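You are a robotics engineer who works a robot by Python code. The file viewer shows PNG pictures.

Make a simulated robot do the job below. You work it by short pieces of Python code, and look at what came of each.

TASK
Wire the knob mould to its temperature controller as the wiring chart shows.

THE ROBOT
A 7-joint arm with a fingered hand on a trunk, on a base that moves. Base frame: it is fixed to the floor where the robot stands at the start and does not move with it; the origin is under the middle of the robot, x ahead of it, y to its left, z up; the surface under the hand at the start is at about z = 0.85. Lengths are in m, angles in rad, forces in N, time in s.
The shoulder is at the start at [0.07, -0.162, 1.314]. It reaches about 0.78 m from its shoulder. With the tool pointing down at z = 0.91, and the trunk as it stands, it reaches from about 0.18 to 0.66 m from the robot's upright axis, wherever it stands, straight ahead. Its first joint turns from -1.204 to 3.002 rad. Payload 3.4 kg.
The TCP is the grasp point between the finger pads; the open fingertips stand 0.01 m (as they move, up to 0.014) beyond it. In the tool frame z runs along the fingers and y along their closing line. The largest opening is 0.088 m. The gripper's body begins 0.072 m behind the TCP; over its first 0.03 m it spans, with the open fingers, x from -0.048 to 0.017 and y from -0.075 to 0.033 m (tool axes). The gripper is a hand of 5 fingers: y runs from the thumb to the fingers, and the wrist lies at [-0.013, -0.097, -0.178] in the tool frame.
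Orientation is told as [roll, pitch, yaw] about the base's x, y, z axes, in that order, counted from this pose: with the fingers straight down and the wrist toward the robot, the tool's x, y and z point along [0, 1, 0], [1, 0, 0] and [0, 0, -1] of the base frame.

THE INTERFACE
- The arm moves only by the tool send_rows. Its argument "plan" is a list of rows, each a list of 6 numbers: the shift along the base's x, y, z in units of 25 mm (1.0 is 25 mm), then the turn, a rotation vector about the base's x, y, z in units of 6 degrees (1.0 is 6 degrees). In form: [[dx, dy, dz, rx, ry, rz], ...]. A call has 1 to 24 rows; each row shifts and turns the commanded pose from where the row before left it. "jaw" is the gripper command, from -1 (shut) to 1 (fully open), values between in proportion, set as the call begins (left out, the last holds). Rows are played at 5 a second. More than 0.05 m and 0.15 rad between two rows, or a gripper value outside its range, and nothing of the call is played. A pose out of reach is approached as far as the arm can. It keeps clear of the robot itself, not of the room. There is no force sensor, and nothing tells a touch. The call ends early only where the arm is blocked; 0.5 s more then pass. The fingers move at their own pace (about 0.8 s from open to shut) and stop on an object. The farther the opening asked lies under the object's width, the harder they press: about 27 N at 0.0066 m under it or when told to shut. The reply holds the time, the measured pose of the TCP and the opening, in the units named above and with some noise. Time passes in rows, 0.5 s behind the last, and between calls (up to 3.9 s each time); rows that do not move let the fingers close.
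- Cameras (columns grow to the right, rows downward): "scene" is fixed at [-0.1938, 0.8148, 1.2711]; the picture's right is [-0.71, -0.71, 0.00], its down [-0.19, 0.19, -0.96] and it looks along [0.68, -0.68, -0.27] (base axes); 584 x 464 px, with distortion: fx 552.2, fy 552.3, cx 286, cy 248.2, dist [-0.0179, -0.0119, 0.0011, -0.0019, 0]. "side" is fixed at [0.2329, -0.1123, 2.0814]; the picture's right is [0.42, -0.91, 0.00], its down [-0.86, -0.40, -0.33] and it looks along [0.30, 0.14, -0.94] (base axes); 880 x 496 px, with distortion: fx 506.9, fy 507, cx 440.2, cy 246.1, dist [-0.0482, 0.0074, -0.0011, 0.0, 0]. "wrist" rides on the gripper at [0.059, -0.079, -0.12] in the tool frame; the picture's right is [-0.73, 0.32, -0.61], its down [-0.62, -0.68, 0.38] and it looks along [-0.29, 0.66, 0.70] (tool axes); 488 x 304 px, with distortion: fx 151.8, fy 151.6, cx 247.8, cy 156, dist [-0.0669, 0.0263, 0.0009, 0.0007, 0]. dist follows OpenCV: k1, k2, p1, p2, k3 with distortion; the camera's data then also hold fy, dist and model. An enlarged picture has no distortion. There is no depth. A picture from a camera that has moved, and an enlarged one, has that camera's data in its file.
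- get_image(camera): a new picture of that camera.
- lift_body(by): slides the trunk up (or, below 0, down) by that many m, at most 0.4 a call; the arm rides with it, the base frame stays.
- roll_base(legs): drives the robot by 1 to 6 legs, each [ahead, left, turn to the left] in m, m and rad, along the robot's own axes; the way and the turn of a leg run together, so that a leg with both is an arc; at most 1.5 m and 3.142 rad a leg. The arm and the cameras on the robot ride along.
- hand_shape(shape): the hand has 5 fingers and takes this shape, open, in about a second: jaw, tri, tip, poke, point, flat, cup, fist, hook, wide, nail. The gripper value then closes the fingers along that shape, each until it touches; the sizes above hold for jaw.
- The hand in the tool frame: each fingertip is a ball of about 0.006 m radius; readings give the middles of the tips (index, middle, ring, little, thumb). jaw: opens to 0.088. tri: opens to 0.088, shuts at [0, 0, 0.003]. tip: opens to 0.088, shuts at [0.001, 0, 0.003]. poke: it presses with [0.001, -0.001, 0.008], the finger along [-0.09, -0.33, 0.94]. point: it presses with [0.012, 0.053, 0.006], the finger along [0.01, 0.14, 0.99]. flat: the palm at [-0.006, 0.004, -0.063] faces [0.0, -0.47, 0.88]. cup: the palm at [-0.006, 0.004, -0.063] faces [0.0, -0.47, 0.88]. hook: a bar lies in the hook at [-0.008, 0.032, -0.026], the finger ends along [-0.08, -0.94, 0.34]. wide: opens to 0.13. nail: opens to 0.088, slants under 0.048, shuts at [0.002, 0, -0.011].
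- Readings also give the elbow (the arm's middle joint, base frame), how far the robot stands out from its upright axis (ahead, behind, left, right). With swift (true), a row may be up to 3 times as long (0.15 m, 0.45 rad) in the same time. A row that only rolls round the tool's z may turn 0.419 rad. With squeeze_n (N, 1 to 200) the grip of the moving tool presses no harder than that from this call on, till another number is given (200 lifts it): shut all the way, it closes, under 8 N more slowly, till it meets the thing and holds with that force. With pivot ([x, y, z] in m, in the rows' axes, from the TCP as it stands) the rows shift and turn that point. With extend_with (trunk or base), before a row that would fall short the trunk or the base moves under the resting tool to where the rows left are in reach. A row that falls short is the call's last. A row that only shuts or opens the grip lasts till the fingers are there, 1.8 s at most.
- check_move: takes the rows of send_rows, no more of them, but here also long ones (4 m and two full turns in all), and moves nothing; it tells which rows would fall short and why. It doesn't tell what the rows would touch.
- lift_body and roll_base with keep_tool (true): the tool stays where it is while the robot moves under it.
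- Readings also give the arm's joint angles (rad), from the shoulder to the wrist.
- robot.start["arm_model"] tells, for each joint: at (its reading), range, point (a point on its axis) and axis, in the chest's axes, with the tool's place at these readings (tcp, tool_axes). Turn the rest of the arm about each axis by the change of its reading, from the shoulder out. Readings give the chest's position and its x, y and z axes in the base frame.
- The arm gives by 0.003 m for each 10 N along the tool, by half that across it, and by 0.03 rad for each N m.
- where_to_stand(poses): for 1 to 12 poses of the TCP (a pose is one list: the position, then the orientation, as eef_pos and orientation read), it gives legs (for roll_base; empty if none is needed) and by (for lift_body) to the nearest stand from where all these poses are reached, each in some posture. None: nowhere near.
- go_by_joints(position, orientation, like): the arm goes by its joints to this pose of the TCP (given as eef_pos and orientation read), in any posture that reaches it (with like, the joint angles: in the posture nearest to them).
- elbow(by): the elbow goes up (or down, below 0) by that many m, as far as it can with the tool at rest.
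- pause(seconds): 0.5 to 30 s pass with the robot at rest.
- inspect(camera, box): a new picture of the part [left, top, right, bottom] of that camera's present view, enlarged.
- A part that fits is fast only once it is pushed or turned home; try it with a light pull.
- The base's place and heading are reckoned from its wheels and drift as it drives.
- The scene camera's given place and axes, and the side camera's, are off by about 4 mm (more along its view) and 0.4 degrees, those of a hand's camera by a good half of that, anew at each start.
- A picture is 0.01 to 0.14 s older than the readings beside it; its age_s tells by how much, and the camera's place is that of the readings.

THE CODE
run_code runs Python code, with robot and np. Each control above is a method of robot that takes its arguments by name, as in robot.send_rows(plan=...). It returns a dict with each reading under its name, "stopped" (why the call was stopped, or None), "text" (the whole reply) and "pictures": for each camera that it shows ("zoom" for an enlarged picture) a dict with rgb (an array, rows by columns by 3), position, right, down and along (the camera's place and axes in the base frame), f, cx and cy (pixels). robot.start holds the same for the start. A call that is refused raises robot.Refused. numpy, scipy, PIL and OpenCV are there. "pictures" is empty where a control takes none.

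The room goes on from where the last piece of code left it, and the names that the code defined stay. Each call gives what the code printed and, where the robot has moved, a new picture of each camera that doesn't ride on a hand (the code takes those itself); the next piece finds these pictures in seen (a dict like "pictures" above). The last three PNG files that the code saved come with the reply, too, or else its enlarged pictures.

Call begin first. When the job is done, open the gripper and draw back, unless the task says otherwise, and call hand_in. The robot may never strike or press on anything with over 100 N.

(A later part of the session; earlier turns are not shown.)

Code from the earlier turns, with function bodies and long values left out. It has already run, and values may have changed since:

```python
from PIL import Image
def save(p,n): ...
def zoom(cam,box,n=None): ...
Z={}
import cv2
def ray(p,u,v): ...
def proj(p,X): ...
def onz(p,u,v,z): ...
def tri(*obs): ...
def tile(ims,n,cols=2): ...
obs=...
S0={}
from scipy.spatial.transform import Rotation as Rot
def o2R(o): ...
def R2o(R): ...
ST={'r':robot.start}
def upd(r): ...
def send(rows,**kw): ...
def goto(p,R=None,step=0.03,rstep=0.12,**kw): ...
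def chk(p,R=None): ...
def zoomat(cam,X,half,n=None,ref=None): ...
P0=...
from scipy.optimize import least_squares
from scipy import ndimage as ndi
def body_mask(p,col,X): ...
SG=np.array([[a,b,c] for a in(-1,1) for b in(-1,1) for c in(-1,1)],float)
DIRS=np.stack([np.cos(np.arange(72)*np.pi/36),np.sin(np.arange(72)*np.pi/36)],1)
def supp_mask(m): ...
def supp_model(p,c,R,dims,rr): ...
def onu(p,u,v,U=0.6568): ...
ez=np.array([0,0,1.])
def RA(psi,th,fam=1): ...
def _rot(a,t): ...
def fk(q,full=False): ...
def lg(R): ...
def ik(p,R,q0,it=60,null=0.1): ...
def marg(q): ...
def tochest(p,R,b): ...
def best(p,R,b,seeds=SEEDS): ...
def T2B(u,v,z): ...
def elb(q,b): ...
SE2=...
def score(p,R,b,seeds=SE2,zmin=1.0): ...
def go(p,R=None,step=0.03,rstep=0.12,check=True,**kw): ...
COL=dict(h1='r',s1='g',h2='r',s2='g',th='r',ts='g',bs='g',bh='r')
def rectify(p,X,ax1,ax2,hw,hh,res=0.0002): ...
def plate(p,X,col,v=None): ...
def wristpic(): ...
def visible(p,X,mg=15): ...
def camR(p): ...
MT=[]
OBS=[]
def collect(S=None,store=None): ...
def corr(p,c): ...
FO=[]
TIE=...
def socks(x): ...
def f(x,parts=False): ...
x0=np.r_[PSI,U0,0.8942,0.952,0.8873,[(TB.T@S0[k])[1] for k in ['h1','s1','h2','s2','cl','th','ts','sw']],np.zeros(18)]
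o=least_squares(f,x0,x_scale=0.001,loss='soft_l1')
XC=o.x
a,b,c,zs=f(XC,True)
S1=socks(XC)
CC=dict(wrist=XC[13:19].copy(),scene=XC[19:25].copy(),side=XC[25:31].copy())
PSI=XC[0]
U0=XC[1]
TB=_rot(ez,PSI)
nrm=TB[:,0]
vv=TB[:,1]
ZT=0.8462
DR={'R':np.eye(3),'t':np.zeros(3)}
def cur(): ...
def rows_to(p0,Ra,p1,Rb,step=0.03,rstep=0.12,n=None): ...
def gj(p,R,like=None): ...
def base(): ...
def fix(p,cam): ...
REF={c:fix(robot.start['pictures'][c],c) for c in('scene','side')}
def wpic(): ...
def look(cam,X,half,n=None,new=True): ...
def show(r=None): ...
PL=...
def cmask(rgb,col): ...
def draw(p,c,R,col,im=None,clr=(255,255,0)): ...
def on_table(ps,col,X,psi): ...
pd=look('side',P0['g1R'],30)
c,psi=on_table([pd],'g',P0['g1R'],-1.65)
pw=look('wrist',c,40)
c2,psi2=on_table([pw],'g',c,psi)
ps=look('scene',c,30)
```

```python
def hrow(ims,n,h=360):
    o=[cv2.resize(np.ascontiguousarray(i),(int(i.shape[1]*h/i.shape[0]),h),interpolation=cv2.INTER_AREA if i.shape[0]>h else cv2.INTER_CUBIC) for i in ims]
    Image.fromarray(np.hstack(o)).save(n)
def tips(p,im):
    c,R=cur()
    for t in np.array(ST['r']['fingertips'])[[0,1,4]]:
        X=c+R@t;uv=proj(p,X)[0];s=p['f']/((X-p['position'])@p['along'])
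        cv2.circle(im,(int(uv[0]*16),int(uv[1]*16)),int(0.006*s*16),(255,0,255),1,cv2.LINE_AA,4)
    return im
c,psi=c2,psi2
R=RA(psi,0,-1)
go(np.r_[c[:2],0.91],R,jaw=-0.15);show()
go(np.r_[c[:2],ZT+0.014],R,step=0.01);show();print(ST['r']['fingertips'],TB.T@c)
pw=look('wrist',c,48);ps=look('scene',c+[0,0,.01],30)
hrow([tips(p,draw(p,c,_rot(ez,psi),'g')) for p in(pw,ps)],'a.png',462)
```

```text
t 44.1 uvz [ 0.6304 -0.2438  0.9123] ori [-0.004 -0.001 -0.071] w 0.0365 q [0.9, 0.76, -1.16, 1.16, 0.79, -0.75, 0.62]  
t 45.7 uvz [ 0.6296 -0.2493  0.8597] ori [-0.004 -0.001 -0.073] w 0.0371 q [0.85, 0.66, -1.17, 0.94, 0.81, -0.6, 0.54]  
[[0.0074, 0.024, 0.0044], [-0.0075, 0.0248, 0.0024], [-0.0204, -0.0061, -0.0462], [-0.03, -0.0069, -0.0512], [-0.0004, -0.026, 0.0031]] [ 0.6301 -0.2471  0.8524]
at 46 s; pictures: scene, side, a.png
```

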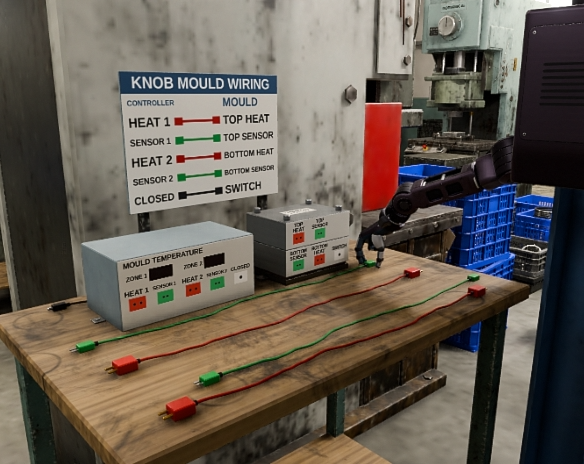

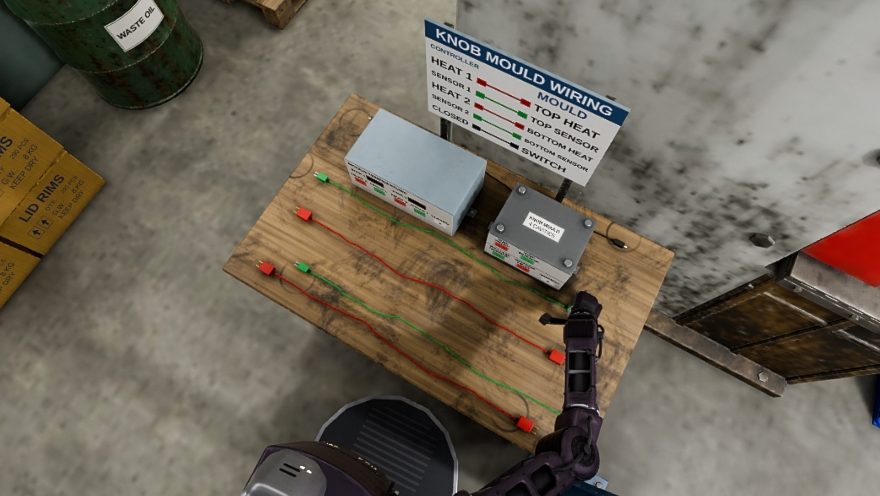

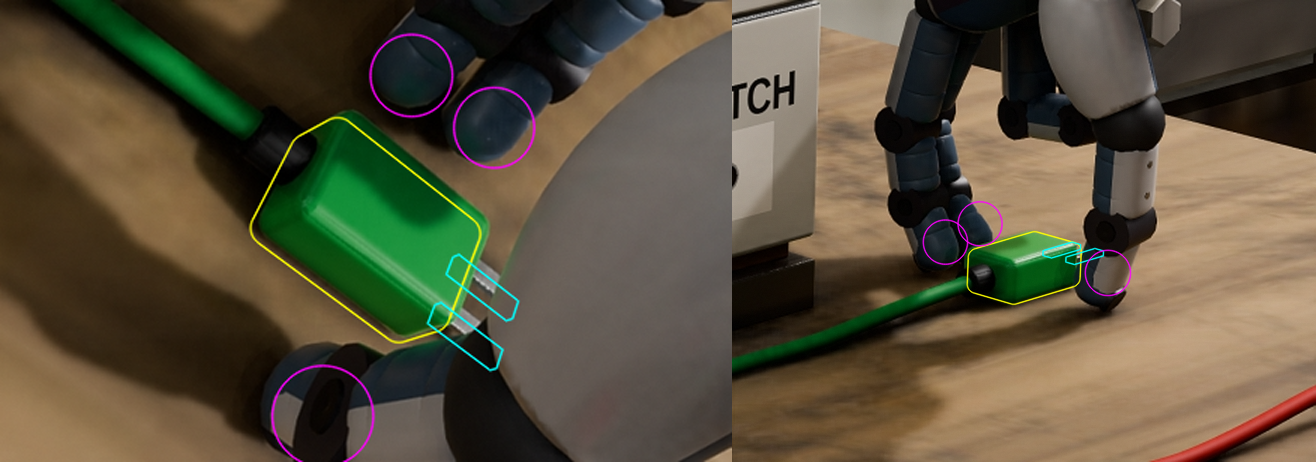

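```python
def step(d,rv=(0,0,0),n=1,tail=0,**kw):
    d=DR['R'].T@np.array(d,float);rv=DR['R'].T@np.array(rv,float)
    return send([list(map(float,np.r_[d/n/0.025,rv/n/np.radians(6)]))]*n+[[0]*6]*tail,**kw)
for i in range(4): upd(robot.pause(seconds=0.5));show()
print('steps')
step([0,0,0.01]);show()
upd(robot.pause(seconds=1));show()
for i in range(4): step(0.001*vv);show()
for i in range(4): step(-0.001*vv);show()
for i in range(3): step([0,0,-0.001]);show()
print(ST['r']['text'])
```

```text
t 46.2 uvz [ 0.6297 -0.2488  0.8597] ori [-0.004 -0.001 -0.073] w 0.0369 q [0.85, 0.66, -1.17, 0.94, 0.81, -0.6, 0.54]  
t 46.7 uvz [ 0.6297 -0.2488  0.8597] ori [-0.004 -0.001 -0.073] w 0.0372 q [0.85, 0.66, -1.17, 0.94, 0.81, -0.6, 0.54]  
t 47.2 uvz [ 0.6297 -0.2488  0.8596] ori [-0.004 -0.001 -0.073] w 0.0379 q [0.85, 0.66, -1.17, 0.94, 0.81, -0.6, 0.54]  
t 47.8 uvz [ 0.6297 -0.2488  0.8596] ori [-0.004 -0.001 -0.073] w 0.038 q [0.85, 0.66, -1.17, 0.94, 0.81, -0.6, 0.54]  
steps
t 48.5 uvz [ 0.6311 -0.2484  0.8679] ori [-0.004 -0.001 -0.073] w 0.0381 q [0.86, 0.68, -1.16, 0.97, 0.81, -0.62, 0.55]  
t 49.5 uvz [ 0.6312 -0.2485  0.868 ] ori [-0.004 -0.001 -0.073] w 0.0376 q [0.86, 0.68, -1.16, 0.97, 0.81, -0.62, 0.55]  
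t 49.7 uvz [ 0.6312 -0.2485  0.868 ] ori [-0.004 -0.001 -0.073] w 0.0376 q [0.86, 0.68, -1.16, 0.97, 0.81, -0.62, 0.55]  
t 50.3 uvz [ 0.6315 -0.2452  0.8688] ori [-0.004  0.    -0.073] w 0.0376 q [0.86, 0.68, -1.16, 0.98, 0.8, -0.62, 0.55]  
t 50.8 uvz [ 0.6304 -0.2452  0.8697] ori [-0.004 -0.001 -0.073] w 0.0376 q [0.86, 0.68, -1.16, 0.99, 0.8, -0.63, 0.56]  
t 51.3 uvz [ 0.6317 -0.2441  0.8697] ori [-0.005 -0.002 -0.072] w 0.0376 q [0.88, 0.68, -1.21, 0.98, 0.81, -0.61, 0.59]  
t 51.9 uvz [ 0.6317 -0.2448  0.8706] ori [-0.004  0.001 -0.073] w 0.0376 q [0.88, 0.68, -1.21, 0.98, 0.81, -0.61, 0.58]  
t 52.4 uvz [ 0.6315 -0.2473  0.8683] ori [-0.004  0.001 -0.073] w 0.0376 q [0.88, 0.68, -1.21, 0.96, 0.82, -0.61, 0.57]  
t 52.9 uvz [ 0.6316 -0.2476  0.8684] ori [-0.004  0.001 -0.073] w 0.0376 q [0.88, 0.68, -1.21, 0.97, 0.82, -0.6, 0.57]  
t 53.4 uvz [ 0.6315 -0.247   0.8692] ori [-0.004  0.    -0.073] w 0.0376 q [0.88, 0.68, -1.21, 0.97, 0.82, -0.61, 0.57]  
t 54.1 uvz [ 0.6318 -0.2477  0.8674] ori [-0.004  0.    -0.073] w 0.0376 q [0.87, 0.68, -1.21, 0.97, 0.82, -0.6, 0.57]  
t 54.5 uvz [ 0.6305 -0.248   0.8664] ori [-0.004  0.    -0.073] w 0.0376 q [0.87, 0.68, -1.21, 0.96, 0.82, -0.6, 0.57]  
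t 55.0 uvz [ 0.6302 -0.2488  0.8648] ori [-0.003 -0.004 -0.071] w 0.0376 q [0.87, 0.68, -1.21, 0.96, 0.83, -0.6, 0.56]  
t: 55.0
eef_pos: [0.6084, -0.2981, 0.8648]
orientation: [-0.003, -0.004, -0.071]
width: 0.0376
shape: tri
fingertips: [[0.0065, 0.0251, 0.0031], [-0.0075, 0.0248, 0.0024], [-0.0204, -0.0061, -0.0462], [-0.03, -0.0069, -0.0512], [-0.0004, -0.026, 0.0031]]
joint angles: [0.873, 0.679, -1.21, 0.956, 0.827, -0.595, 0.564]
elbow: [0.2737, -0.3332, 1.1544]
joints allow a turn about the tool's z of: [1.222, -0.175]
trunk travel left (down, up): [-0.796, 0.144]
robot x, y, heading: [0.0025, 0.0026, -0.005]
stands out: [0.663, 0.261, 0.261, 0.406]
chest position: [0.0008, -0.0007, 1.31]
chest axes: [[1.0, 0.0, -0.0009], [0.0, 1.0, 0.0019], [0.0009, -0.0019, 1.0]]
at 55 s; pictures: scene, side
```

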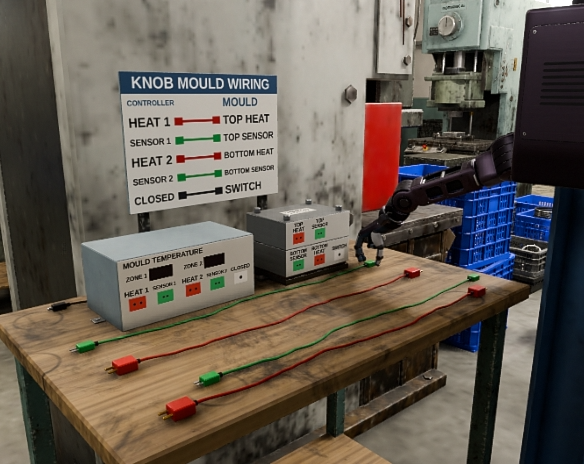

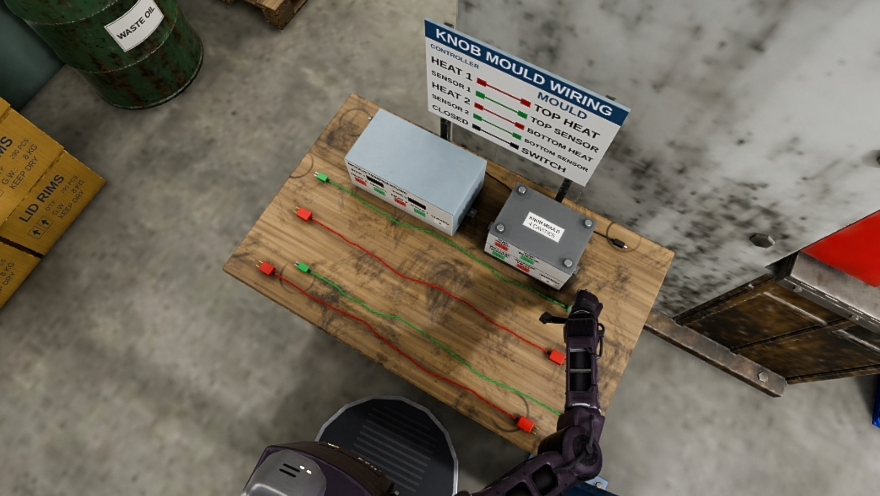

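```python
go(np.r_[c[:2],0.875],R)
def tip_px(ps):
    return ps
res=[]
for d in [vv*0.002,vv*0.002,-vv*0.002,-vv*0.002,nrm*0.002,-nrm*0.002,-nrm*.002,ez*0.002,-ez*0.002,-ez*0.002]:
    step(d,tail=2);p,_=cur();pw=look('wrist',c,40)
    m=body_mask(pw,'g',c);ys,xs=np.nonzero(m);X=onz(pw,xs.mean(),ys.mean(),c[2])
    cp=REF['wrist']['position']
    print(np.round(TB.T@p*1000,1),np.round(TB.T@(X-c)*1000,2),ST['r']['chest position'],np.round(1000*(cur()[1].T@(cp-p)),1))
save(pw,'a.png')
```

```text
[ 630.2 -243.9  875.4] [-0.14 -0.93  0.  ] [0.0009, -0.0006, 1.31] [  58.6  -79.  -117. ]
[ 631.1 -242.4  875. ] [ 0.83 -0.11  0.  ] [0.0008, -0.0007, 1.31] [  59.2  -78.7 -117.7]
[ 630.1 -244.8  875.4] [0.03 0.05 0.  ] [0.0008, -0.0007, 1.31] [  59.5  -78.8 -117.5]
[ 630.5 -246.7  874.5] [1.13 0.4  0.  ] [0.0008, -0.0007, 1.31] [  59.8  -77.2 -118.3]
[ 633.3 -248.2  875.8] [1.02 1.23 0.  ] [0.0008, -0.0007, 1.31] [  60.8  -77.6 -116.4]
[ 631.2 -246.3  874.7] [-0.08 -0.53  0.  ] [0.0007, -0.0007, 1.31] [  58.   -77.7 -117. ]
[ 630.1 -248.4  875.1] [-0.62 -0.8   0.  ] [0.0008, -0.0007, 1.31] [  59.7  -80.2 -117.8]
[ 628.8 -248.7  877.6] [0.07 0.2  0.  ] [0.0008, -0.0007, 1.31] [  60.5  -77.9 -116.8]
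[ 628.  -247.5  875.6] [-0.17  0.15  0.  ] [0.0008, -0.0007, 1.31] [  60.1  -78.1 -116.9]
[ 628.2 -247.9  872.7] [ 0.59 -0.93  0.  ] [0.0008, -0.0007, 1.31] [  59.3  -77.9 -117.8]
at 63 s; pictures: scene, side, a.png
```

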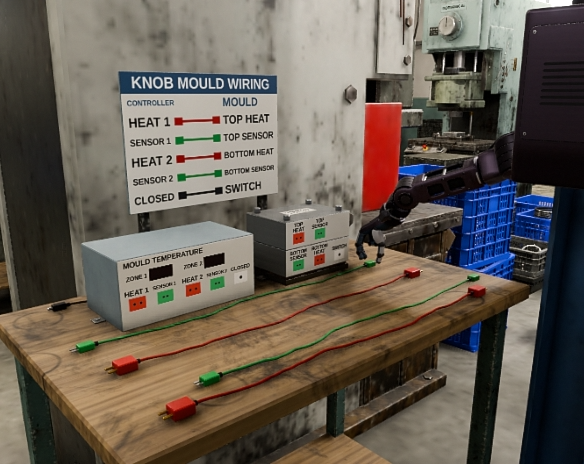

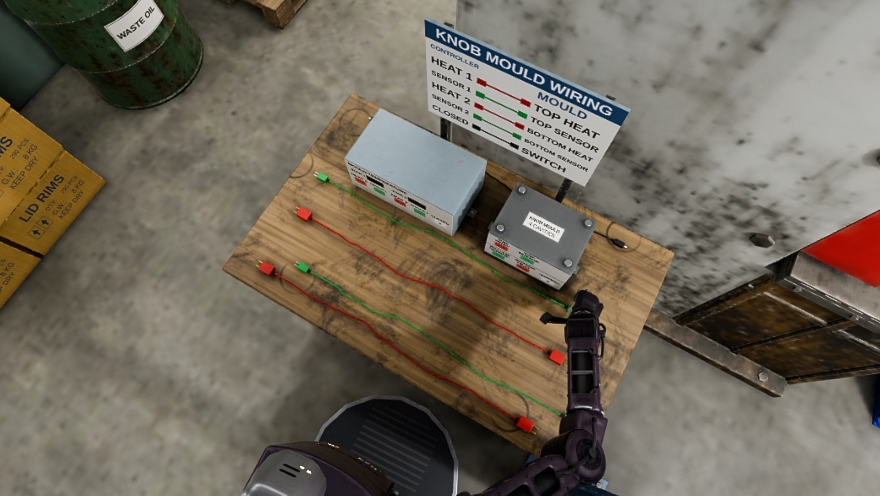

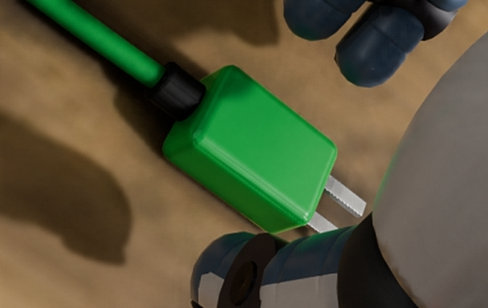

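```python
wpic();u,v=proj(REF['wrist'],c)[0];box=[int(u-40),int(v-25),int(u+40),int(v+25)]
u,v=proj(REF['scene'],cur()[0]+[0,0,.015])[0];sbox=[int(u-30),int(v-24),int(u+30),int(v+24)]
pw0=fix(zoom('wrist',box),'wrist');ps0=fix(zoom('scene',sbox),'scene');save(ps0,'a.png')
def cen(p):
    m=body_mask(p,'g',c);ys,xs=np.nonzero(m);return xs.mean(),ys.mean()
X0=onz(pw0,*cen(pw0),c[2]);p0=cur()[0];cmd=np.zeros(3)
def gray(p):return cv2.cvtColor(np.ascontiguousarray(p['rgb']),cv2.COLOR_RGB2GRAY).astype(np.float32)
T0=gray(ps0)[110:260,180:280]
def fkw():
    r=ST['r'];p,R=fk(r['joint angles']);return np.array(r['chest axes']).T@p+r['chest position']
f0=fkw()
for d in [vv*0.001,vv*0.001,vv*0.001,-vv*0.001,-vv*0.001,-vv*0.001,nrm*0.001,nrm*0.001,-nrm*0.001,-nrm*.001,ez*0.001,ez*0.001,-ez*0.001,-ez*0.001]:
    step(d,tail=2);cmd+=d;pw=fix(zoom('wrist',box),'wrist');ps=zoom('scene',sbox)
    M=cv2.matchTemplate(gray(ps),T0,cv2.TM_CCOEFF_NORMED);j,i=np.unravel_index(M.argmax(),M.shape);sc=np.linalg.norm(p0-ps0['position'])/ps0['f']
    o,dd=ray(pw0,*cen(pw));o0,d0=ray(pw0,*cen(pw0));L=np.linalg.norm(X0-o0)
    A=np.array([ps0['right'],ps0['down'],*(np.eye(3)-np.outer(d0,d0))]);b=np.r_[(i-180)*sc,(j-110)*sc,-(dd-d0)*L]
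    tr=np.linalg.lstsq(A,b,rcond=None)[0]
    print('cmd',np.round(TB.T@cmd*1000,1),'true',np.round(TB.T@tr*1000,1),'read',np.round(TB.T@(cur()[0]-p0)*1000,1),'cam',np.round(TB.T@(pw['position']-pw0['position'])*1000,1),'fk',np.round(TB.T@(fkw()-f0)*1000,1),ST['r']['joint angles'][2])
```

```text
cmd [0. 1. 0.] true [0.  1.1 0.2] read [-0.8  1.   0.5] cam [0.4 2.8 0.4] fk [ 0.   1.7 -0. ] -1.199
cmd [0. 2. 0.] true [0.1 2.5 0.4] read [0.  3.3 0.4] cam [0.2 3.4 0.2] fk [0.5 3.3 0.5] -1.197
cmd [-0.  3.  0.] true [-0.6  3.   0.7] read [-1.2  3.2  0.3] cam [-0.3  3.9  0.3] fk [0.5 3.3 1.2] -1.197
cmd [-0.  2.  0.] true [-0.2  2.2  0.5] read [-0.3  3.   0.6] cam [-0.   3.1  0.3] fk [0.2 2.5 0.8] -1.197
cmd [-0.  1.  0.] true [1.2 1.1 0.5] read [0.2 2.3 2.3] cam [1.  1.8 0.1] fk [1.6 1.4 1.3] -1.197
cmd [-0.  0.  0.] true [1.  1.2 0.6] read [0.1 2.2 2.2] cam [0.9 1.8 0. ] fk [0.7 1.3 0.2] -1.197
cmd [1. 0. 0.] true [1.1 1.2 0.6] read [0.1 2.2 2.2] cam [0.9 1.8 0. ] fk [0.7 1.3 0.2] -1.197
cmd [2. 0. 0.] true [2.5 0.1 0.3] read [ 3.   1.2 -0.3] cam [1.6 0.5 0.3] fk [2.5 0.1 1.2] -1.197
cmd [1. 0. 0.] true [2.3 0.2 0.4] read [ 2.9  1.3 -0.4] cam [1.5 0.5 0.2] fk [2.5 0.1 1.2] -1.197
cmd [-0.  0.  0.] true [ 1.  -0.2  0.3] read [1.7 0.3 1. ] cam [0.5 1.9 0.2] fk [0.7 0.6 0.4] -1.197
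cmd [-0.  0.  1.] true [0.5 0.  1.3] read [-0.9  0.5  3.2] cam [0.1 0.8 0.7] fk [0.3 1.5 1.7] -1.196
cmd [-0.  0.  2.] true [ 0.1 -0.9  2.6] read [-0.5 -1.4  3.3] cam [1.3 0.6 2.5] fk [-0.3 -0.2  2.8] -1.196
cmd [-0.  0.  1.] true [ 1.5 -0.3  1. ] read [ 0.7 -0.   1.6] cam [0.1 1.2 0.3] fk [1.5 1.2 1.8] -1.196
cmd [-0.  0.  0.] true [ 0.6  0.4 -0.3] read [ 0.2  1.9 -0.3] cam [ 0.   1.2 -2.4] fk [ 0.8  1.  -0.1] -1.196
at 72 s; pictures: scene, side, a.png
```

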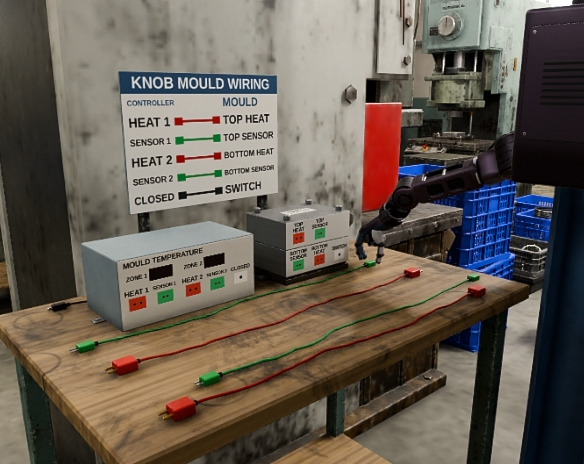

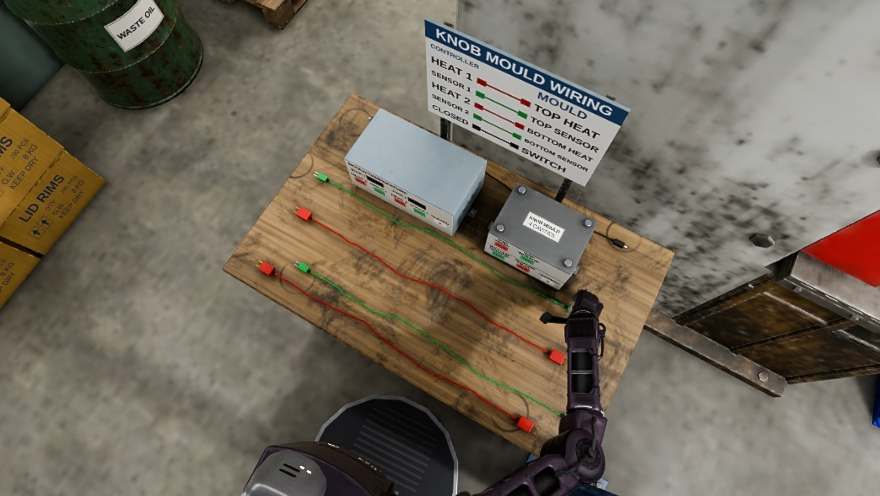

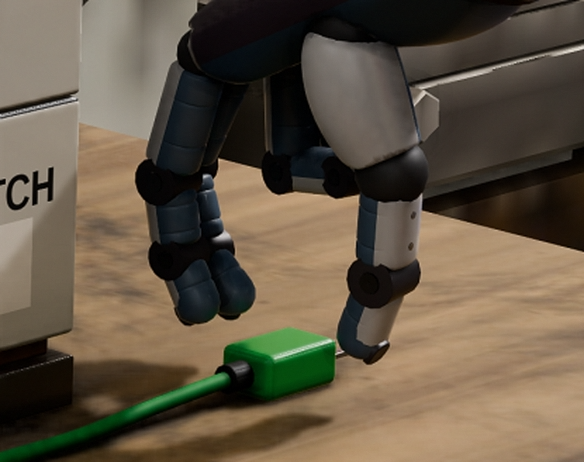

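```python
go(np.r_[c[:2],0.862],R,step=0.006,jaw=-0.3);step([0,0,0],tail=3);show()
u,v=proj(REF['scene'],cur()[0]+[0,0,.015])[0];sbox=[int(u-30),int(v-24),int(u+30),int(v+24)]
ps0=fix(zoom('scene',sbox),'scene');T0=gray(ps0)[110:260,190:290];ims=[ps0['rgb']]
for k in range(7):
    step([0,0,-0.001],tail=2);ps=zoom('scene',sbox)
    M=cv2.matchTemplate(gray(ps),T0,cv2.TM_CCOEFF_NORMED);j,i=np.unravel_index(M.argmax(),M.shape)
    print(k+1,'dz true',round((j-110)*sc*1000/0.96,1),'dx',round((i-190)*sc*1000,1),'read',TB.T@cur()[0],R2o(cur()[1]),np.array(ST['r']['fingertips'])[[0,1,4],2])
    if k>=2 and (k+1)-(j-110)*sc*1000/0.96>1.8:break
hrow([ims[0],ps['rgb']],'a.png',462)
```

```text
t 74.2 uvz [ 0.6301 -0.2484  0.8624] ori [-0.002 -0.001 -0.064] w 0.0301 q [0.87, 0.67, -1.2, 0.94, 0.84, -0.58, 0.53]  
1 dz true 0.8 dx 0.3 read [ 0.6305 -0.2492  0.8615] [-0.002 -0.001 -0.064] [0.0034 0.0042 0.0026]
2 dz true 1.4 dx 0.3 read [ 0.6301 -0.2484  0.8606] [-0.002 -0.001 -0.064] [0.0034 0.0042 0.0026]
3 dz true 1.7 dx 0.0 read [ 0.6303 -0.2485  0.8603] [-0.002 -0.001 -0.064] [0.0034 0.0037 0.0026]
4 dz true 1.7 dx 0.5 read [ 0.6301 -0.2485  0.8603] [-0.002 -0.001 -0.064] [0.0034 0.0035 0.0028]
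at 77 s; pictures: scene, side, a.png
```

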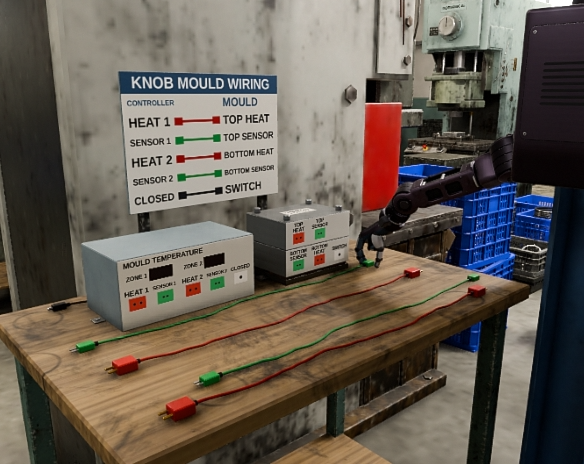

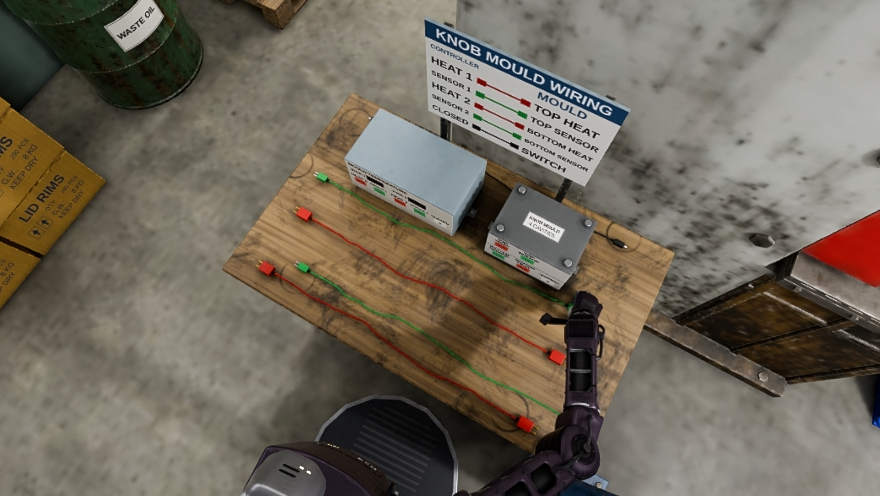

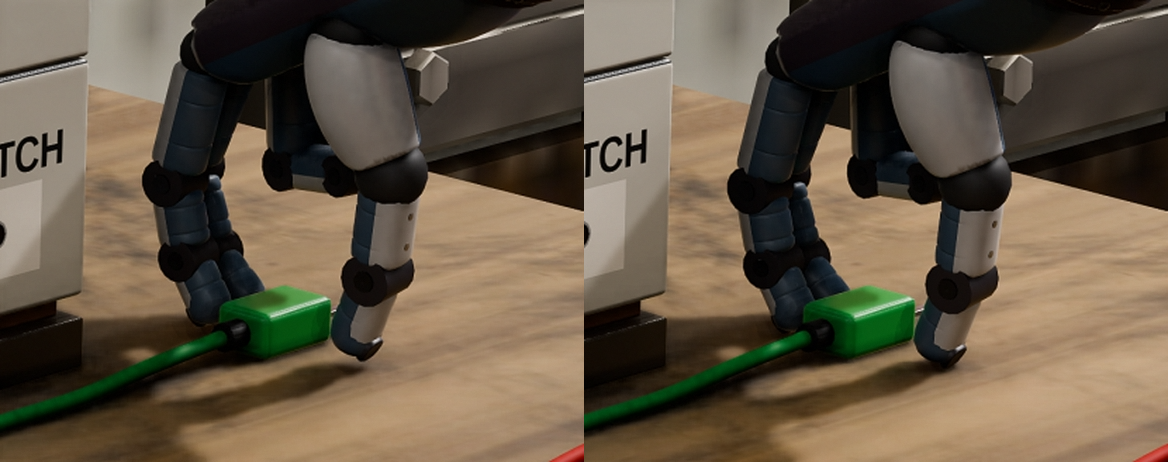

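```python
def f2(x):
    a,b,c_,zs=f(x,True);return np.r_[f(x),(np.mean(zs)-0.8492)/0.0002]
def f(x,parts=False):
    S=socks(x);cw,cs,cd=x[13:19],x[19:25],x[25:31];a=[];b=[];c=[]
    for k,p,uv in OBS:
        q=corr(p,cw);a+=list((proj(q,S[k])[0]-uv)/p['f']*np.linalg.norm(S[k]-p['position'])/0.0007)
    for k,cam,p,uv in FO:
        q=corr(p,cs if cam=='scene' else cd);b+=list((proj(q,S[k])[0]-uv)/p['f']*np.linalg.norm(S[k]-p['position'])/0.0002)
    zs=[]
    for i,(A,B) in enumerate(TIE):
        X,e=tri((corr(A[0],cs),*A[1:]),(corr(B[0],cd),*B[1:]));c.append(e[0]/0.0003);zs.append(X[2]-(0.009 if i in(0,1,6,7) else 0.006))
    c+=list((np.array(zs)-np.mean(zs))/0.0004)
    pr=np.r_[cw/([.002]*3+[.004]*3),cs/([.003,.003,.006]+[.005]*3),cd/([.003,.003,.006]+[.005]*3)]
    if parts:return np.array(a)*.7,np.array(b)*.2,np.array(c),zs
    return np.r_[a,b,c,pr]
o=least_squares(f2,XC,x_scale=0.001,loss='soft_l1');XC=o.x
print(XC[:13]);print(XC[13:19],XC[19:25],XC[25:]);a,b,c_,zs=f(XC,True);print(a.std(),b.std(),np.array(zs))
CC=dict(wrist=XC[13:19].copy(),scene=XC[19:25].copy(),side=XC[25:31].copy())
PSI=XC[0];U0=XC[1];TB=_rot(ez,PSI);nrm=TB[:,0];vv=TB[:,1];S=socks(XC);ZT=float(np.mean(zs))
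REF={k:fix(robot.start['pictures'][k],k) for k in('scene','side')}
c=np.r_[c[:2],ZT+0.0062]
step([0,0,0.003],tail=2);show()
send([[0]*6]*2,jaw=-1,squeeze_n=15);show();print(ST['r']['fingertips'])
ps1=look('scene',c+[0,0,.01],30)
step([0,0,0.015],n=3,tail=1);show()
pw=look('wrist',cur()[0],48);ps=look('scene',cur()[0],30)
hrow([ps1['rgb'],tips(pw,pw['rgb'].copy()),tips(ps,ps['rgb'].copy())],'a.png',400)
```

```text
[-0.0781  0.6551  0.8986  0.9568  0.8918  0.3807  0.3226  0.2606  0.2027  0.1425 -0.0232 -0.0912 -0.1595]
[-0.0006 -0.0007  0.0012  0.0003 -0.0022 -0.0043] [ 0.0017 -0.0007 -0.0053  0.0022 -0.0002  0.0024] [ 0.0011 -0.0005 -0.0015  0.0002 -0.0021 -0.0023]
0.6071399160074421 0.05714303258654916 [0.849  0.849  0.8494 0.8497 0.8493 0.8491 0.8488 0.8488]
t 77.7 uvz [ 0.6305 -0.2508  0.862 ] ori [-0.002 -0.001 -0.064] w 0.0305 q [0.87, 0.67, -1.2, 0.94, 0.85, -0.58, 0.52]  
t 79.4 uvz [ 0.6305 -0.2508  0.862 ] ori [-0.002 -0.001 -0.064] w 0.0134 q [0.87, 0.67, -1.2, 0.94, 0.85, -0.58, 0.52]  
[[0.008, 0.0131, 0.0029], [-0.0065, 0.0133, 0.0032], [-0.0214, -0.0064, -0.0507], [-0.0299, -0.0069, -0.056], [0.0006, -0.0128, 0.003]]
t 80.4 uvz [ 0.6277 -0.2501  0.8788] ori [-0.002 -0.001 -0.064] w 0.0133 q [0.87, 0.71, -1.19, 1.02, 0.82, -0.64, 0.56]
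at 80 s; pictures: scene, side, a.png
```

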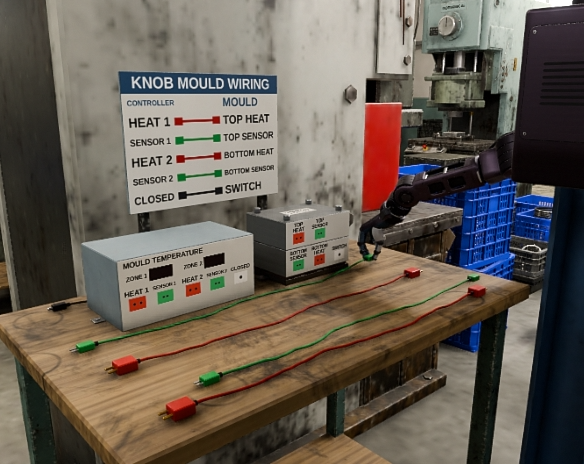

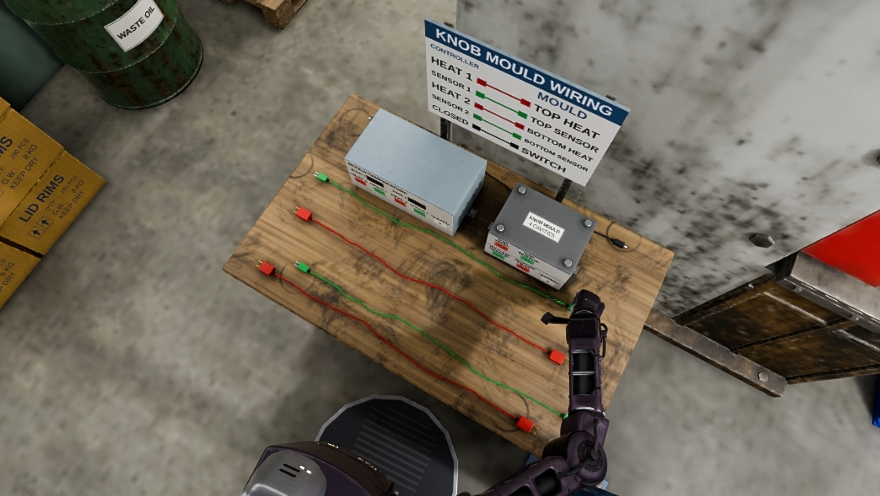

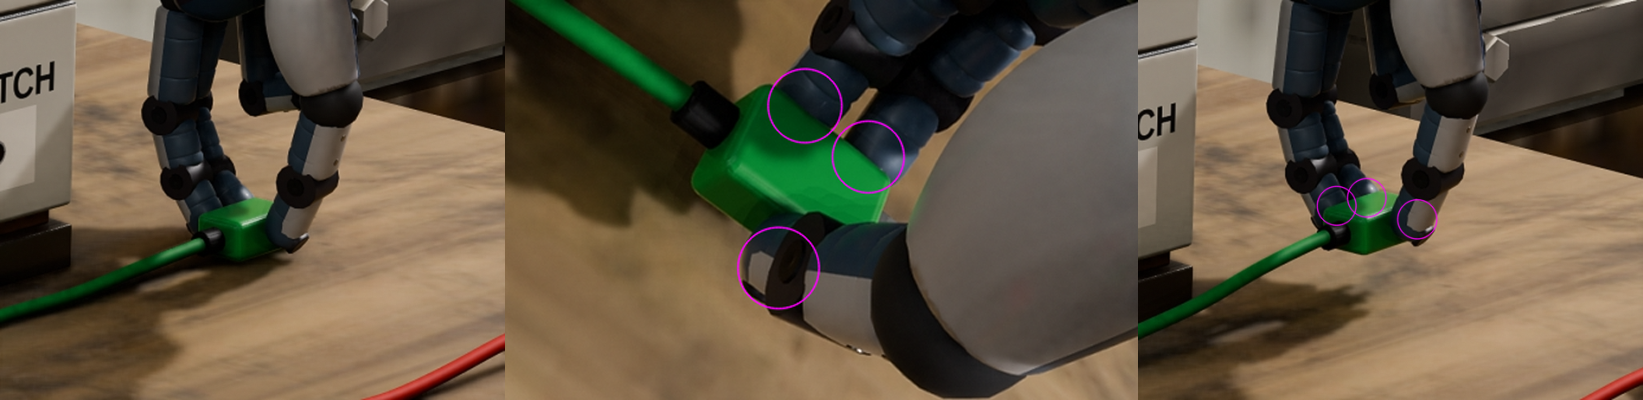

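```python
go(T2B(0.58,-0.22,0.89),RA(PSI-0.9,0,-1),step=0.015,rstep=0.09);show()
go(T2B(0.56,-0.16,0.89),RA(PSI+0.05,0,-1),step=0.015,rstep=0.09);show()
go(T2B(0.56,-0.16,0.8625),step=0.008);show()
ps=look('scene',cur()[0],45)
send([[0]*6]*2,jaw=-0.25);step([0,0,0.05],n=3);show()
ps2=look('scene',T2B(0.56,-0.16,0.86),45)
hrow([ps['rgb'],ps2['rgb']],'a.png',400)
```

```text
t 82.4 uvz [ 0.5825 -0.2197  0.8881] ori [ 0.004 -0.006  0.596] w 0.0133 q [0.85, 0.82, -1.19, 1.13, 1.54, -0.62, -0.53]  
t 85.0 uvz [ 0.5605 -0.1602  0.8909] ori [0.    0.001 1.537] w 0.0128 q [0.98, 0.54, -1.14, 0.69, 1.85, -1.24, -1.66]  
t 86.2 uvz [ 0.5606 -0.1575  0.8617] ori [ 0.002 -0.001  1.535] w 0.0128 q [0.97, 0.42, -1.11, 0.44, 1.85, -1.24, -1.81]  
t 88.8 uvz [ 0.5579 -0.1602  0.9117] ori [0.    0.003 1.535] w 0.0339 q [0.98, 0.59, -1.11, 0.81, 1.81, -1.25, -1.57]
at 89 s; pictures: scene, side, a.png
```

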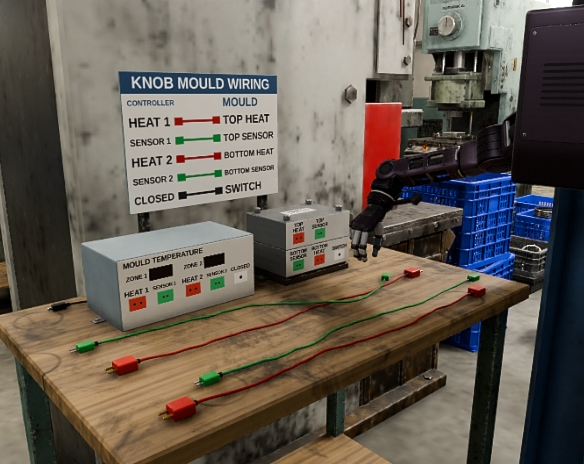

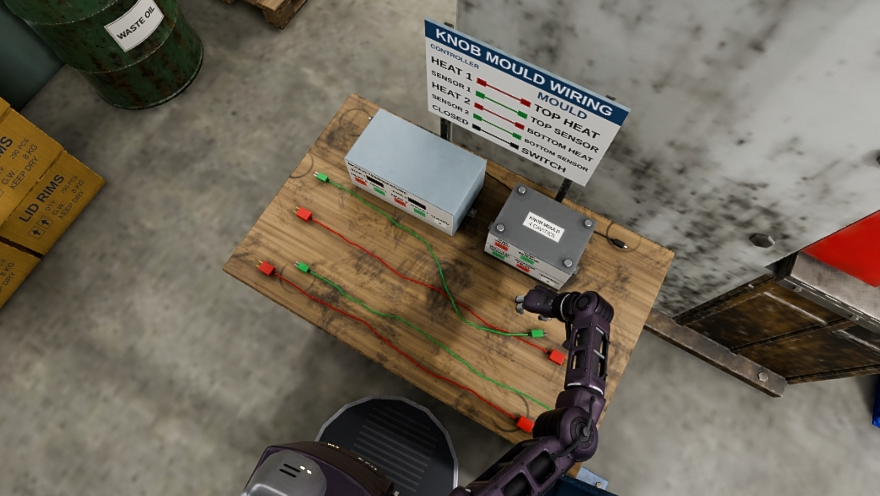

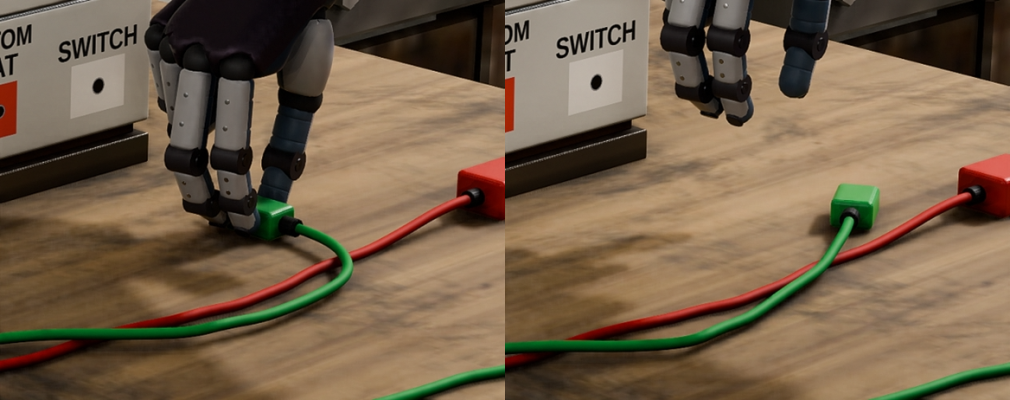

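```python
X=onz(REF['side'],537,333,ZT+0.01)
pd=look('side',X,30);ps=look('scene',X,30);c,psi=on_table([pd,ps],'g',X,-0.9)
hrow([draw(p,c,_rot(ez,psi),'g') for p in(pd,ps)],'a.png',300)
def track(path,b,q0):
    q=q0;out=[]
    for p,R in path:
        pc,Rc=tochest(p,R,b);q,e=ik(pc,Rc,q,14)
        out.append(marg(q) if e<0.003 else -1)
    return np.array(out),q
def interp(p0,Ra,p1,Rb,n=6):
    rv=Rot.from_matrix(Rb@Ra.T).as_rotvec();return [(p0+(p1-p0)*t,Rot.from_rotvec(rv*t).as_matrix()@Ra) for t in np.linspace(0,1,n+1)[1:]]
def scan(way,vs,hs,zs,top=10,zmin=1.0,seeds=SE2,u=0.0):
    path=[]
    for a,b_ in zip(way[:-1],way[1:]):path+=interp(*a,*b_,n=4)
    res=[]
    for v in vs:
      for h in hs:
        for z in zs:
            xy=T2B(u,v,0);b=(xy[0],xy[1],h,z);done=[]
            for m,q in best(*way[0],b,seeds):
                if elb(q,b)[2]<zmin or any(np.abs(q-d).max()<0.4 for d in done):continue
                done.append(q);ms,qe=track(path,b,q) if path else (np.array([m]),q)
                res.append((min(m,ms.min()),v,h,z,q,qe,elb(q,b)[2],elb(qe,b)[2]))
    res.sort(key=lambda a:-a[0])
    for r in res[:top]:print(round(r[0],2),r[1:4],np.round(r[4],1).tolist(),np.round(r[5],1).tolist(),np.round(r[6:],2))
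    return res
TH=0.17
res=scan([(c,RA(psi,TH)),(S['bs']-0.06*nrm,RA(PSI,TH)),(S['bs']-0.015*nrm,RA(PSI,TH))],[-0.1,0,0.1,0.2],[0.6,1.0,1.4],[1.12,1.2,1.3],top=14)
```

```text
plug uvz [ 0.5357 -0.1954  0.8553] psi -1.079 rms 1.11
0.49 (0.1, 1.0, 1.12) [1.9, 1.0, 1.9, 1.4, 0.5, 0.9, -1.2] [2.0, 0.5, 2.0, 1.7, 0.5, 0.4, -1.8] [1.15 1.21]
0.46 (0, 1.0, 1.12) [1.8, 0.7, 2.0, 1.6, 0.5, 0.9, -1.1] [1.8, 0.2, 2.0, 1.6, 0.6, 0.7, -1.7] [1.17 1.18]
0.46 (0.1, 1.4, 1.2) [2.0, 1.7, 1.8, 1.0, 0.3, 1.0, -1.1] [2.1, 1.2, 1.9, 1.5, 0.2, 0.3, -1.6] [1.17 1.24]
0.45 (0, 1.4, 1.2) [1.9, 1.4, 2.0, 1.3, 0.3, 0.9, -1.0] [2.0, 1.0, 2.1, 1.5, -0.0, 0.4, -1.2] [1.2  1.25]
0.44 (0, 1.4, 1.12) [2.0, 1.2, 1.7, 1.4, 0.6, 1.0, -1.2] [2.0, 0.8, 1.8, 1.6, 0.5, 0.5, -1.7] [1.15 1.2 ]
0.44 (-0.1, 1.4, 1.12) [2.0, 1.0, 1.8, 1.6, 0.5, 1.0, -1.0] [1.9, 0.6, 2.0, 1.5, 0.4, 0.7, -1.5] [1.17 1.19]
0.41 (0.2, 1.0, 1.12) [1.8, 1.3, 1.9, 1.1, 0.4, 1.0, -1.3] [2.1, 0.8, 1.9, 1.6, 0.4, 0.3, -1.9] [1.13 1.22]
0.4 (0, 1.0, 1.2) [1.5, 0.7, 2.2, 1.5, 0.8, 1.0, -1.2] [1.5, 0.2, 2.0, 1.5, 1.0, 0.7, -1.8] [1.16 1.17]
0.39 (0.2, 0.6, 1.12) [1.7, 0.7, 2.0, 1.2, 0.5, 1.0, -1.2] [1.8, 0.2, 2.0, 1.5, 0.7, 0.5, -2.0] [1.13 1.18]
0.39 (-0.1, 1.0, 1.12) [1.8, 0.5, 2.1, 1.6, 0.5, 1.0, -0.9] [1.8, 0.1, 2.0, 1.4, 0.5, 0.9, -1.4] [1.18 1.17]
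0.38 (0, 1.0, 1.2) [1.4, 0.6, 2.1, 1.5, -2.2, -1.0, 1.9] [1.4, 0.2, 1.9, 1.5, -2.0, -0.8, 1.3] [1.14 1.15]
0.38 (-0.1, 1.0, 1.2) [1.5, 0.5, 2.2, 1.5, 0.8, 1.0, -1.0] [1.5, 0.1, 2.0, 1.3, 0.7, 0.9, -1.4] [1.18 1.18]
0.37 (0.1, 1.0, 1.2) [1.2, 0.9, 2.2, 1.3, -2.2, -1.0, 1.8] [1.4, 0.4, 1.9, 1.6, -1.8, -0.7, 0.9] [1.13 1.14]
0.37 (0.1, 1.0, 1.12) [1.6, 0.9, 1.9, 1.4, -2.3, -1.0, 1.7] [1.6, 0.4, 1.8, 1.7, -2.0, -0.7, 0.9] [1.11 1.13]
at 89 s; pictures: a.png
```

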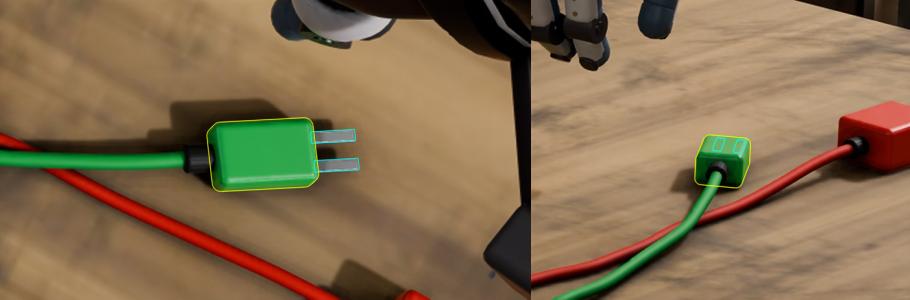

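```python
G1R=(c.copy(),psi)
go(T2B(0.5,-0.16,1.05),RA(PSI-0.7,0,-1));go(T2B(0.46,-0.22,1.15),o2R([0,0,0]));show()
def drive(v,h,u=0.0,keep=False):
    b=base();xy=T2B(u,v,0)[:2];d=_rot(ez,-b[2])[:2,:2]@(xy-np.array(b[:2]));dh=h-b[2]
    legs=[]
    if np.linalg.norm(d)>0.005:legs.append([float(d[0]),float(d[1]),0.0])
    if abs(dh)>0.01:legs.append([0.0,0.0,float(dh)])
    r=upd(robot.roll_base(legs=legs,**({'keep_tool':True} if keep else {})))
    if r['stopped']:print('STOPPED',r['stopped'])
    b=base();print('base uv',TB.T@np.r_[b[:2],0],b[2:]);return r
r=drive(0.1,1.0);print(r['text'])
```

```text
t 92.7 uvz [ 0.4585 -0.2205  1.1497] ori [-0.001  0.    -0.006] w 0.0339 q [1.18, 1.32, -1.04, 2.29, 1.07, -1.36, 0.96]  
base uv [0.0041 0.098  0.    ] (np.float64(0.9823222344870591), np.float64(1.3078))
t: 96.5
eef_pos: [0.4647, 0.324, 1.1493]
orientation: [0.004, -0.001, 0.982]
width: 0.0339
shape: tri
fingertips: [[0.0082, 0.0218, 0.003], [-0.0071, 0.0214, 0.0035], [-0.0214, -0.0065, -0.0469], [-0.0299, -0.0073, -0.0511], [0.0007, -0.0231, 0.0028]]
joint angles: [1.175, 1.325, -1.044, 2.285, 1.07, -1.351, 0.953]
elbow: [0.4777, -0.0138, 1.2851]
trunk travel left (down, up): [-0.795, 0.145]
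robot x, y, heading: [0.0074, 0.0978, 0.98]
stands out: [0.493, 0.261, 0.261, 0.527]
chest position: [0.0117, 0.0974, 1.3078]
chest axes: [[0.5551, 0.8318, -0.0001], [-0.8318, 0.5551, 0.0022], [0.0019, -0.0011, 1.0]]
at 96 s; pictures: scene, side
```

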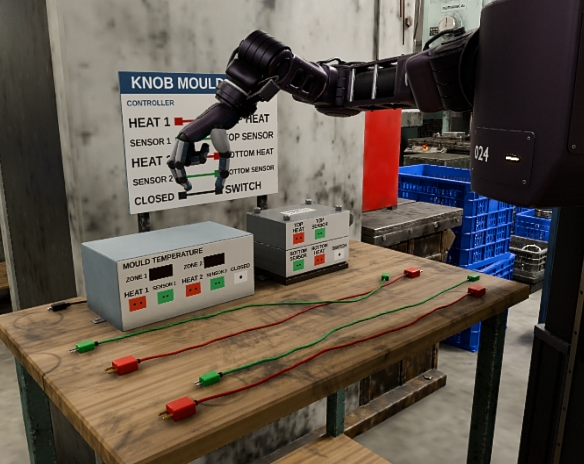

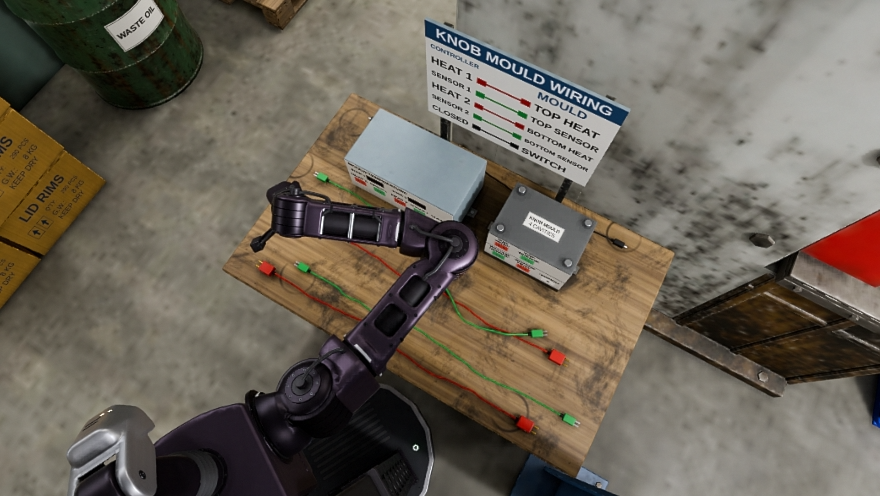

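```python
p=T2B(0.48,0.05,1.17);R=RA(-0.4,0.3)
for m,q in best(p,R,base(),SE2): print(round(m,2),np.round(q,2),elb(q,base()))
r=gj(p,R,[1.7,0.6,2.0,1.7,0.5,0.7,-1.5]);show();print(r['elbow'])
```

```text
0.2 [ 2.12 -0.16  1.92  2.31  0.54  0.57 -1.52] [0.3123 0.3044 1.4601]
0.18 [ 1.55 -0.22  1.44  2.31 -2.   -1.06  1.04] [0.3188 0.3458 1.3069]
0.17 [ 1.78 -0.23  1.64  2.31 -2.16 -0.84  1.19] [0.3134 0.3415 1.3704]
Traceback (most recent call last):
  File "code25", line 3, in <module>
    r=gj(p,R,[1.7,0.6,2.0,1.7,0.5,0.7,-1.5]);show();print(r['elbow'])
  File "code15", line 14, in gj
    r=upd(robot.go_by_joints(**kw))
          ~~~~~~~~~~~~~~~~~~^^^^^^
Refused: it found no way there; nothing moved
at 96 s; pictures: scene, side
```

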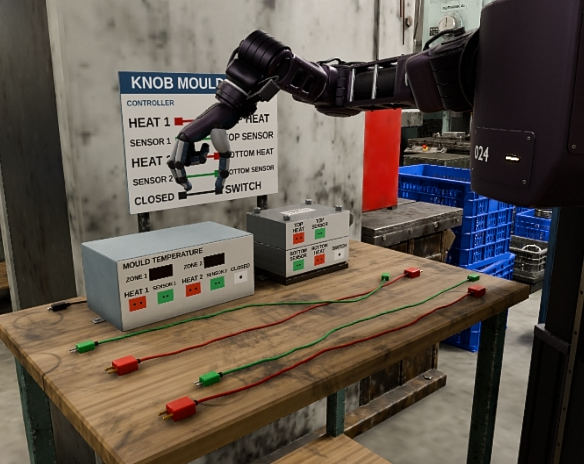

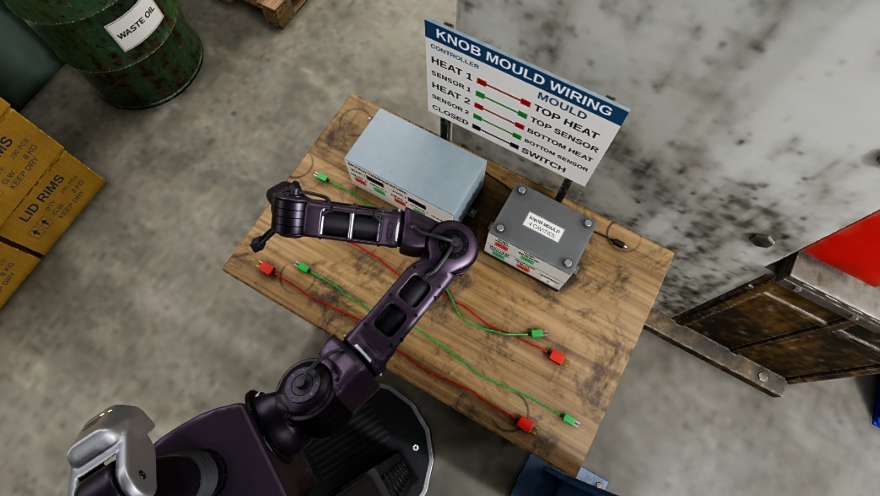

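```python
def fkb(q,b=None):
    b=b or base();C=_rot(ez,b[2]);t=np.array([b[0],b[1],b[3]]);p,R,pts,_=fk(q,True);return C@p+t,C@R,pts@C.T+t
BOX=[((0.29,0.90),(-0.45,0.58),(0,0.85)),((0.655,0.83),(0.10,0.42),(0,0.985)),((0.655,0.82),(-0.2,0.02),(0,1.012)),((0.85,0.88),(-0.135,0.295),(0.85,1.32)),((0.92,1.5),(-0.8,0.35),(0,3))]
def spheres(q,b=None):
    p,R,pts=fkb(q,b);o=[]
    for a,b_,r in((pts[1],pts[3],0.065),(pts[3],pts[5],0.055),(pts[5],pts[6],0.05)):
        o+=[(a+(b_-a)*t,r) for t in np.linspace(0,1,5)]
    o+=[(p+R@np.array(x),r) for x,r in(([-.013,-.097,-.178],.045),([-.013,-.05,-.12],.04),([-.013,0,-.075],.035),([0,0,-.02],.025),([.064,-.088,-.13],.024))]
    return o
def clear(q,b=None,det=False):
    sp=spheres(q,b);P=np.array([s[0] for s in sp])@TB;r=np.array([s[1] for s in sp]);D=[]
    for bx in BOX:
        lo,hi=np.array(bx).T;D.append(np.linalg.norm(np.maximum(np.maximum(lo-P,P-hi),0),axis=1)-r)
    D=np.array(D);return (D.min(),np.unravel_index(D.argmin(),D.shape)) if det else D.min()
qa=np.array(ST['r']['joint angles'])
p=T2B(0.52,-0.1,1.08);R=RA(-0.6,0.3)
qb,e=ik(*tochest(p,R,base()),[1.7,0.6,2.0,1.7,0.5,0.7,-1.5]);print(qb,e)
qm=(qa+qb)/2;qm[3]=1.0;qm[0]=1.1;qm[1]=0.8
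for q in list(np.linspace(qa,qm,5))+list(np.linspace(qm,qb,5))[1:]:
    pp,RR,pts=fkb(q);print(np.round(q,2),TB.T@pp,TB.T@pts[3],round(clear(q),3))
```

```text
[ 1.9763  0.4769  1.9452  2.0471  0.702   0.3365 -1.6492] 3.9086117444193257e-16
[ 1.18  1.32 -1.04  2.28  1.07 -1.35  0.95] [0.4365 0.3592 1.1503] [0.4802 0.0224 1.2839] 0.258
[ 1.16  1.19 -0.67  1.96  1.02 -1.14  0.63] [0.5186 0.4414 1.2962] [0.4842 0.056  1.2768] 0.252
[ 1.14  1.06 -0.3   1.64  0.98 -0.93  0.3 ] [0.6179 0.4347 1.4337] [0.4841 0.0862 1.2674] 0.249
[ 1.12  0.93  0.08  1.32  0.93 -0.72 -0.02] [0.7363 0.3628 1.4906] [0.4804 0.1137 1.2546] 0.169
[ 1.1   0.8   0.45  1.    0.89 -0.51 -0.35] [0.8476 0.2862 1.4275] [0.4731 0.1393 1.238 ] 0.061
[ 1.32  0.72  0.82  1.26  0.84 -0.3  -0.67] [0.8054 0.0718 1.5742] [0.4737 0.1631 1.273 ] 0.108
[ 1.54  0.64  1.2   1.52  0.79 -0.09 -1.  ] [ 0.7278 -0.1523  1.5006] [0.4693 0.1838 1.3114] 0.185
[ 1.76  0.56  1.57  1.79  0.75  0.13 -1.32] [ 0.6348 -0.2217  1.2783] [0.4588 0.2015 1.3544] 0.207
[ 1.98  0.48  1.95  2.05  0.7   0.34 -1.65] [ 0.52 -0.1   1.08] [0.4404 0.2145 1.4024] 0.14
at 96 s; pictures: none, as the robot has not moved
```

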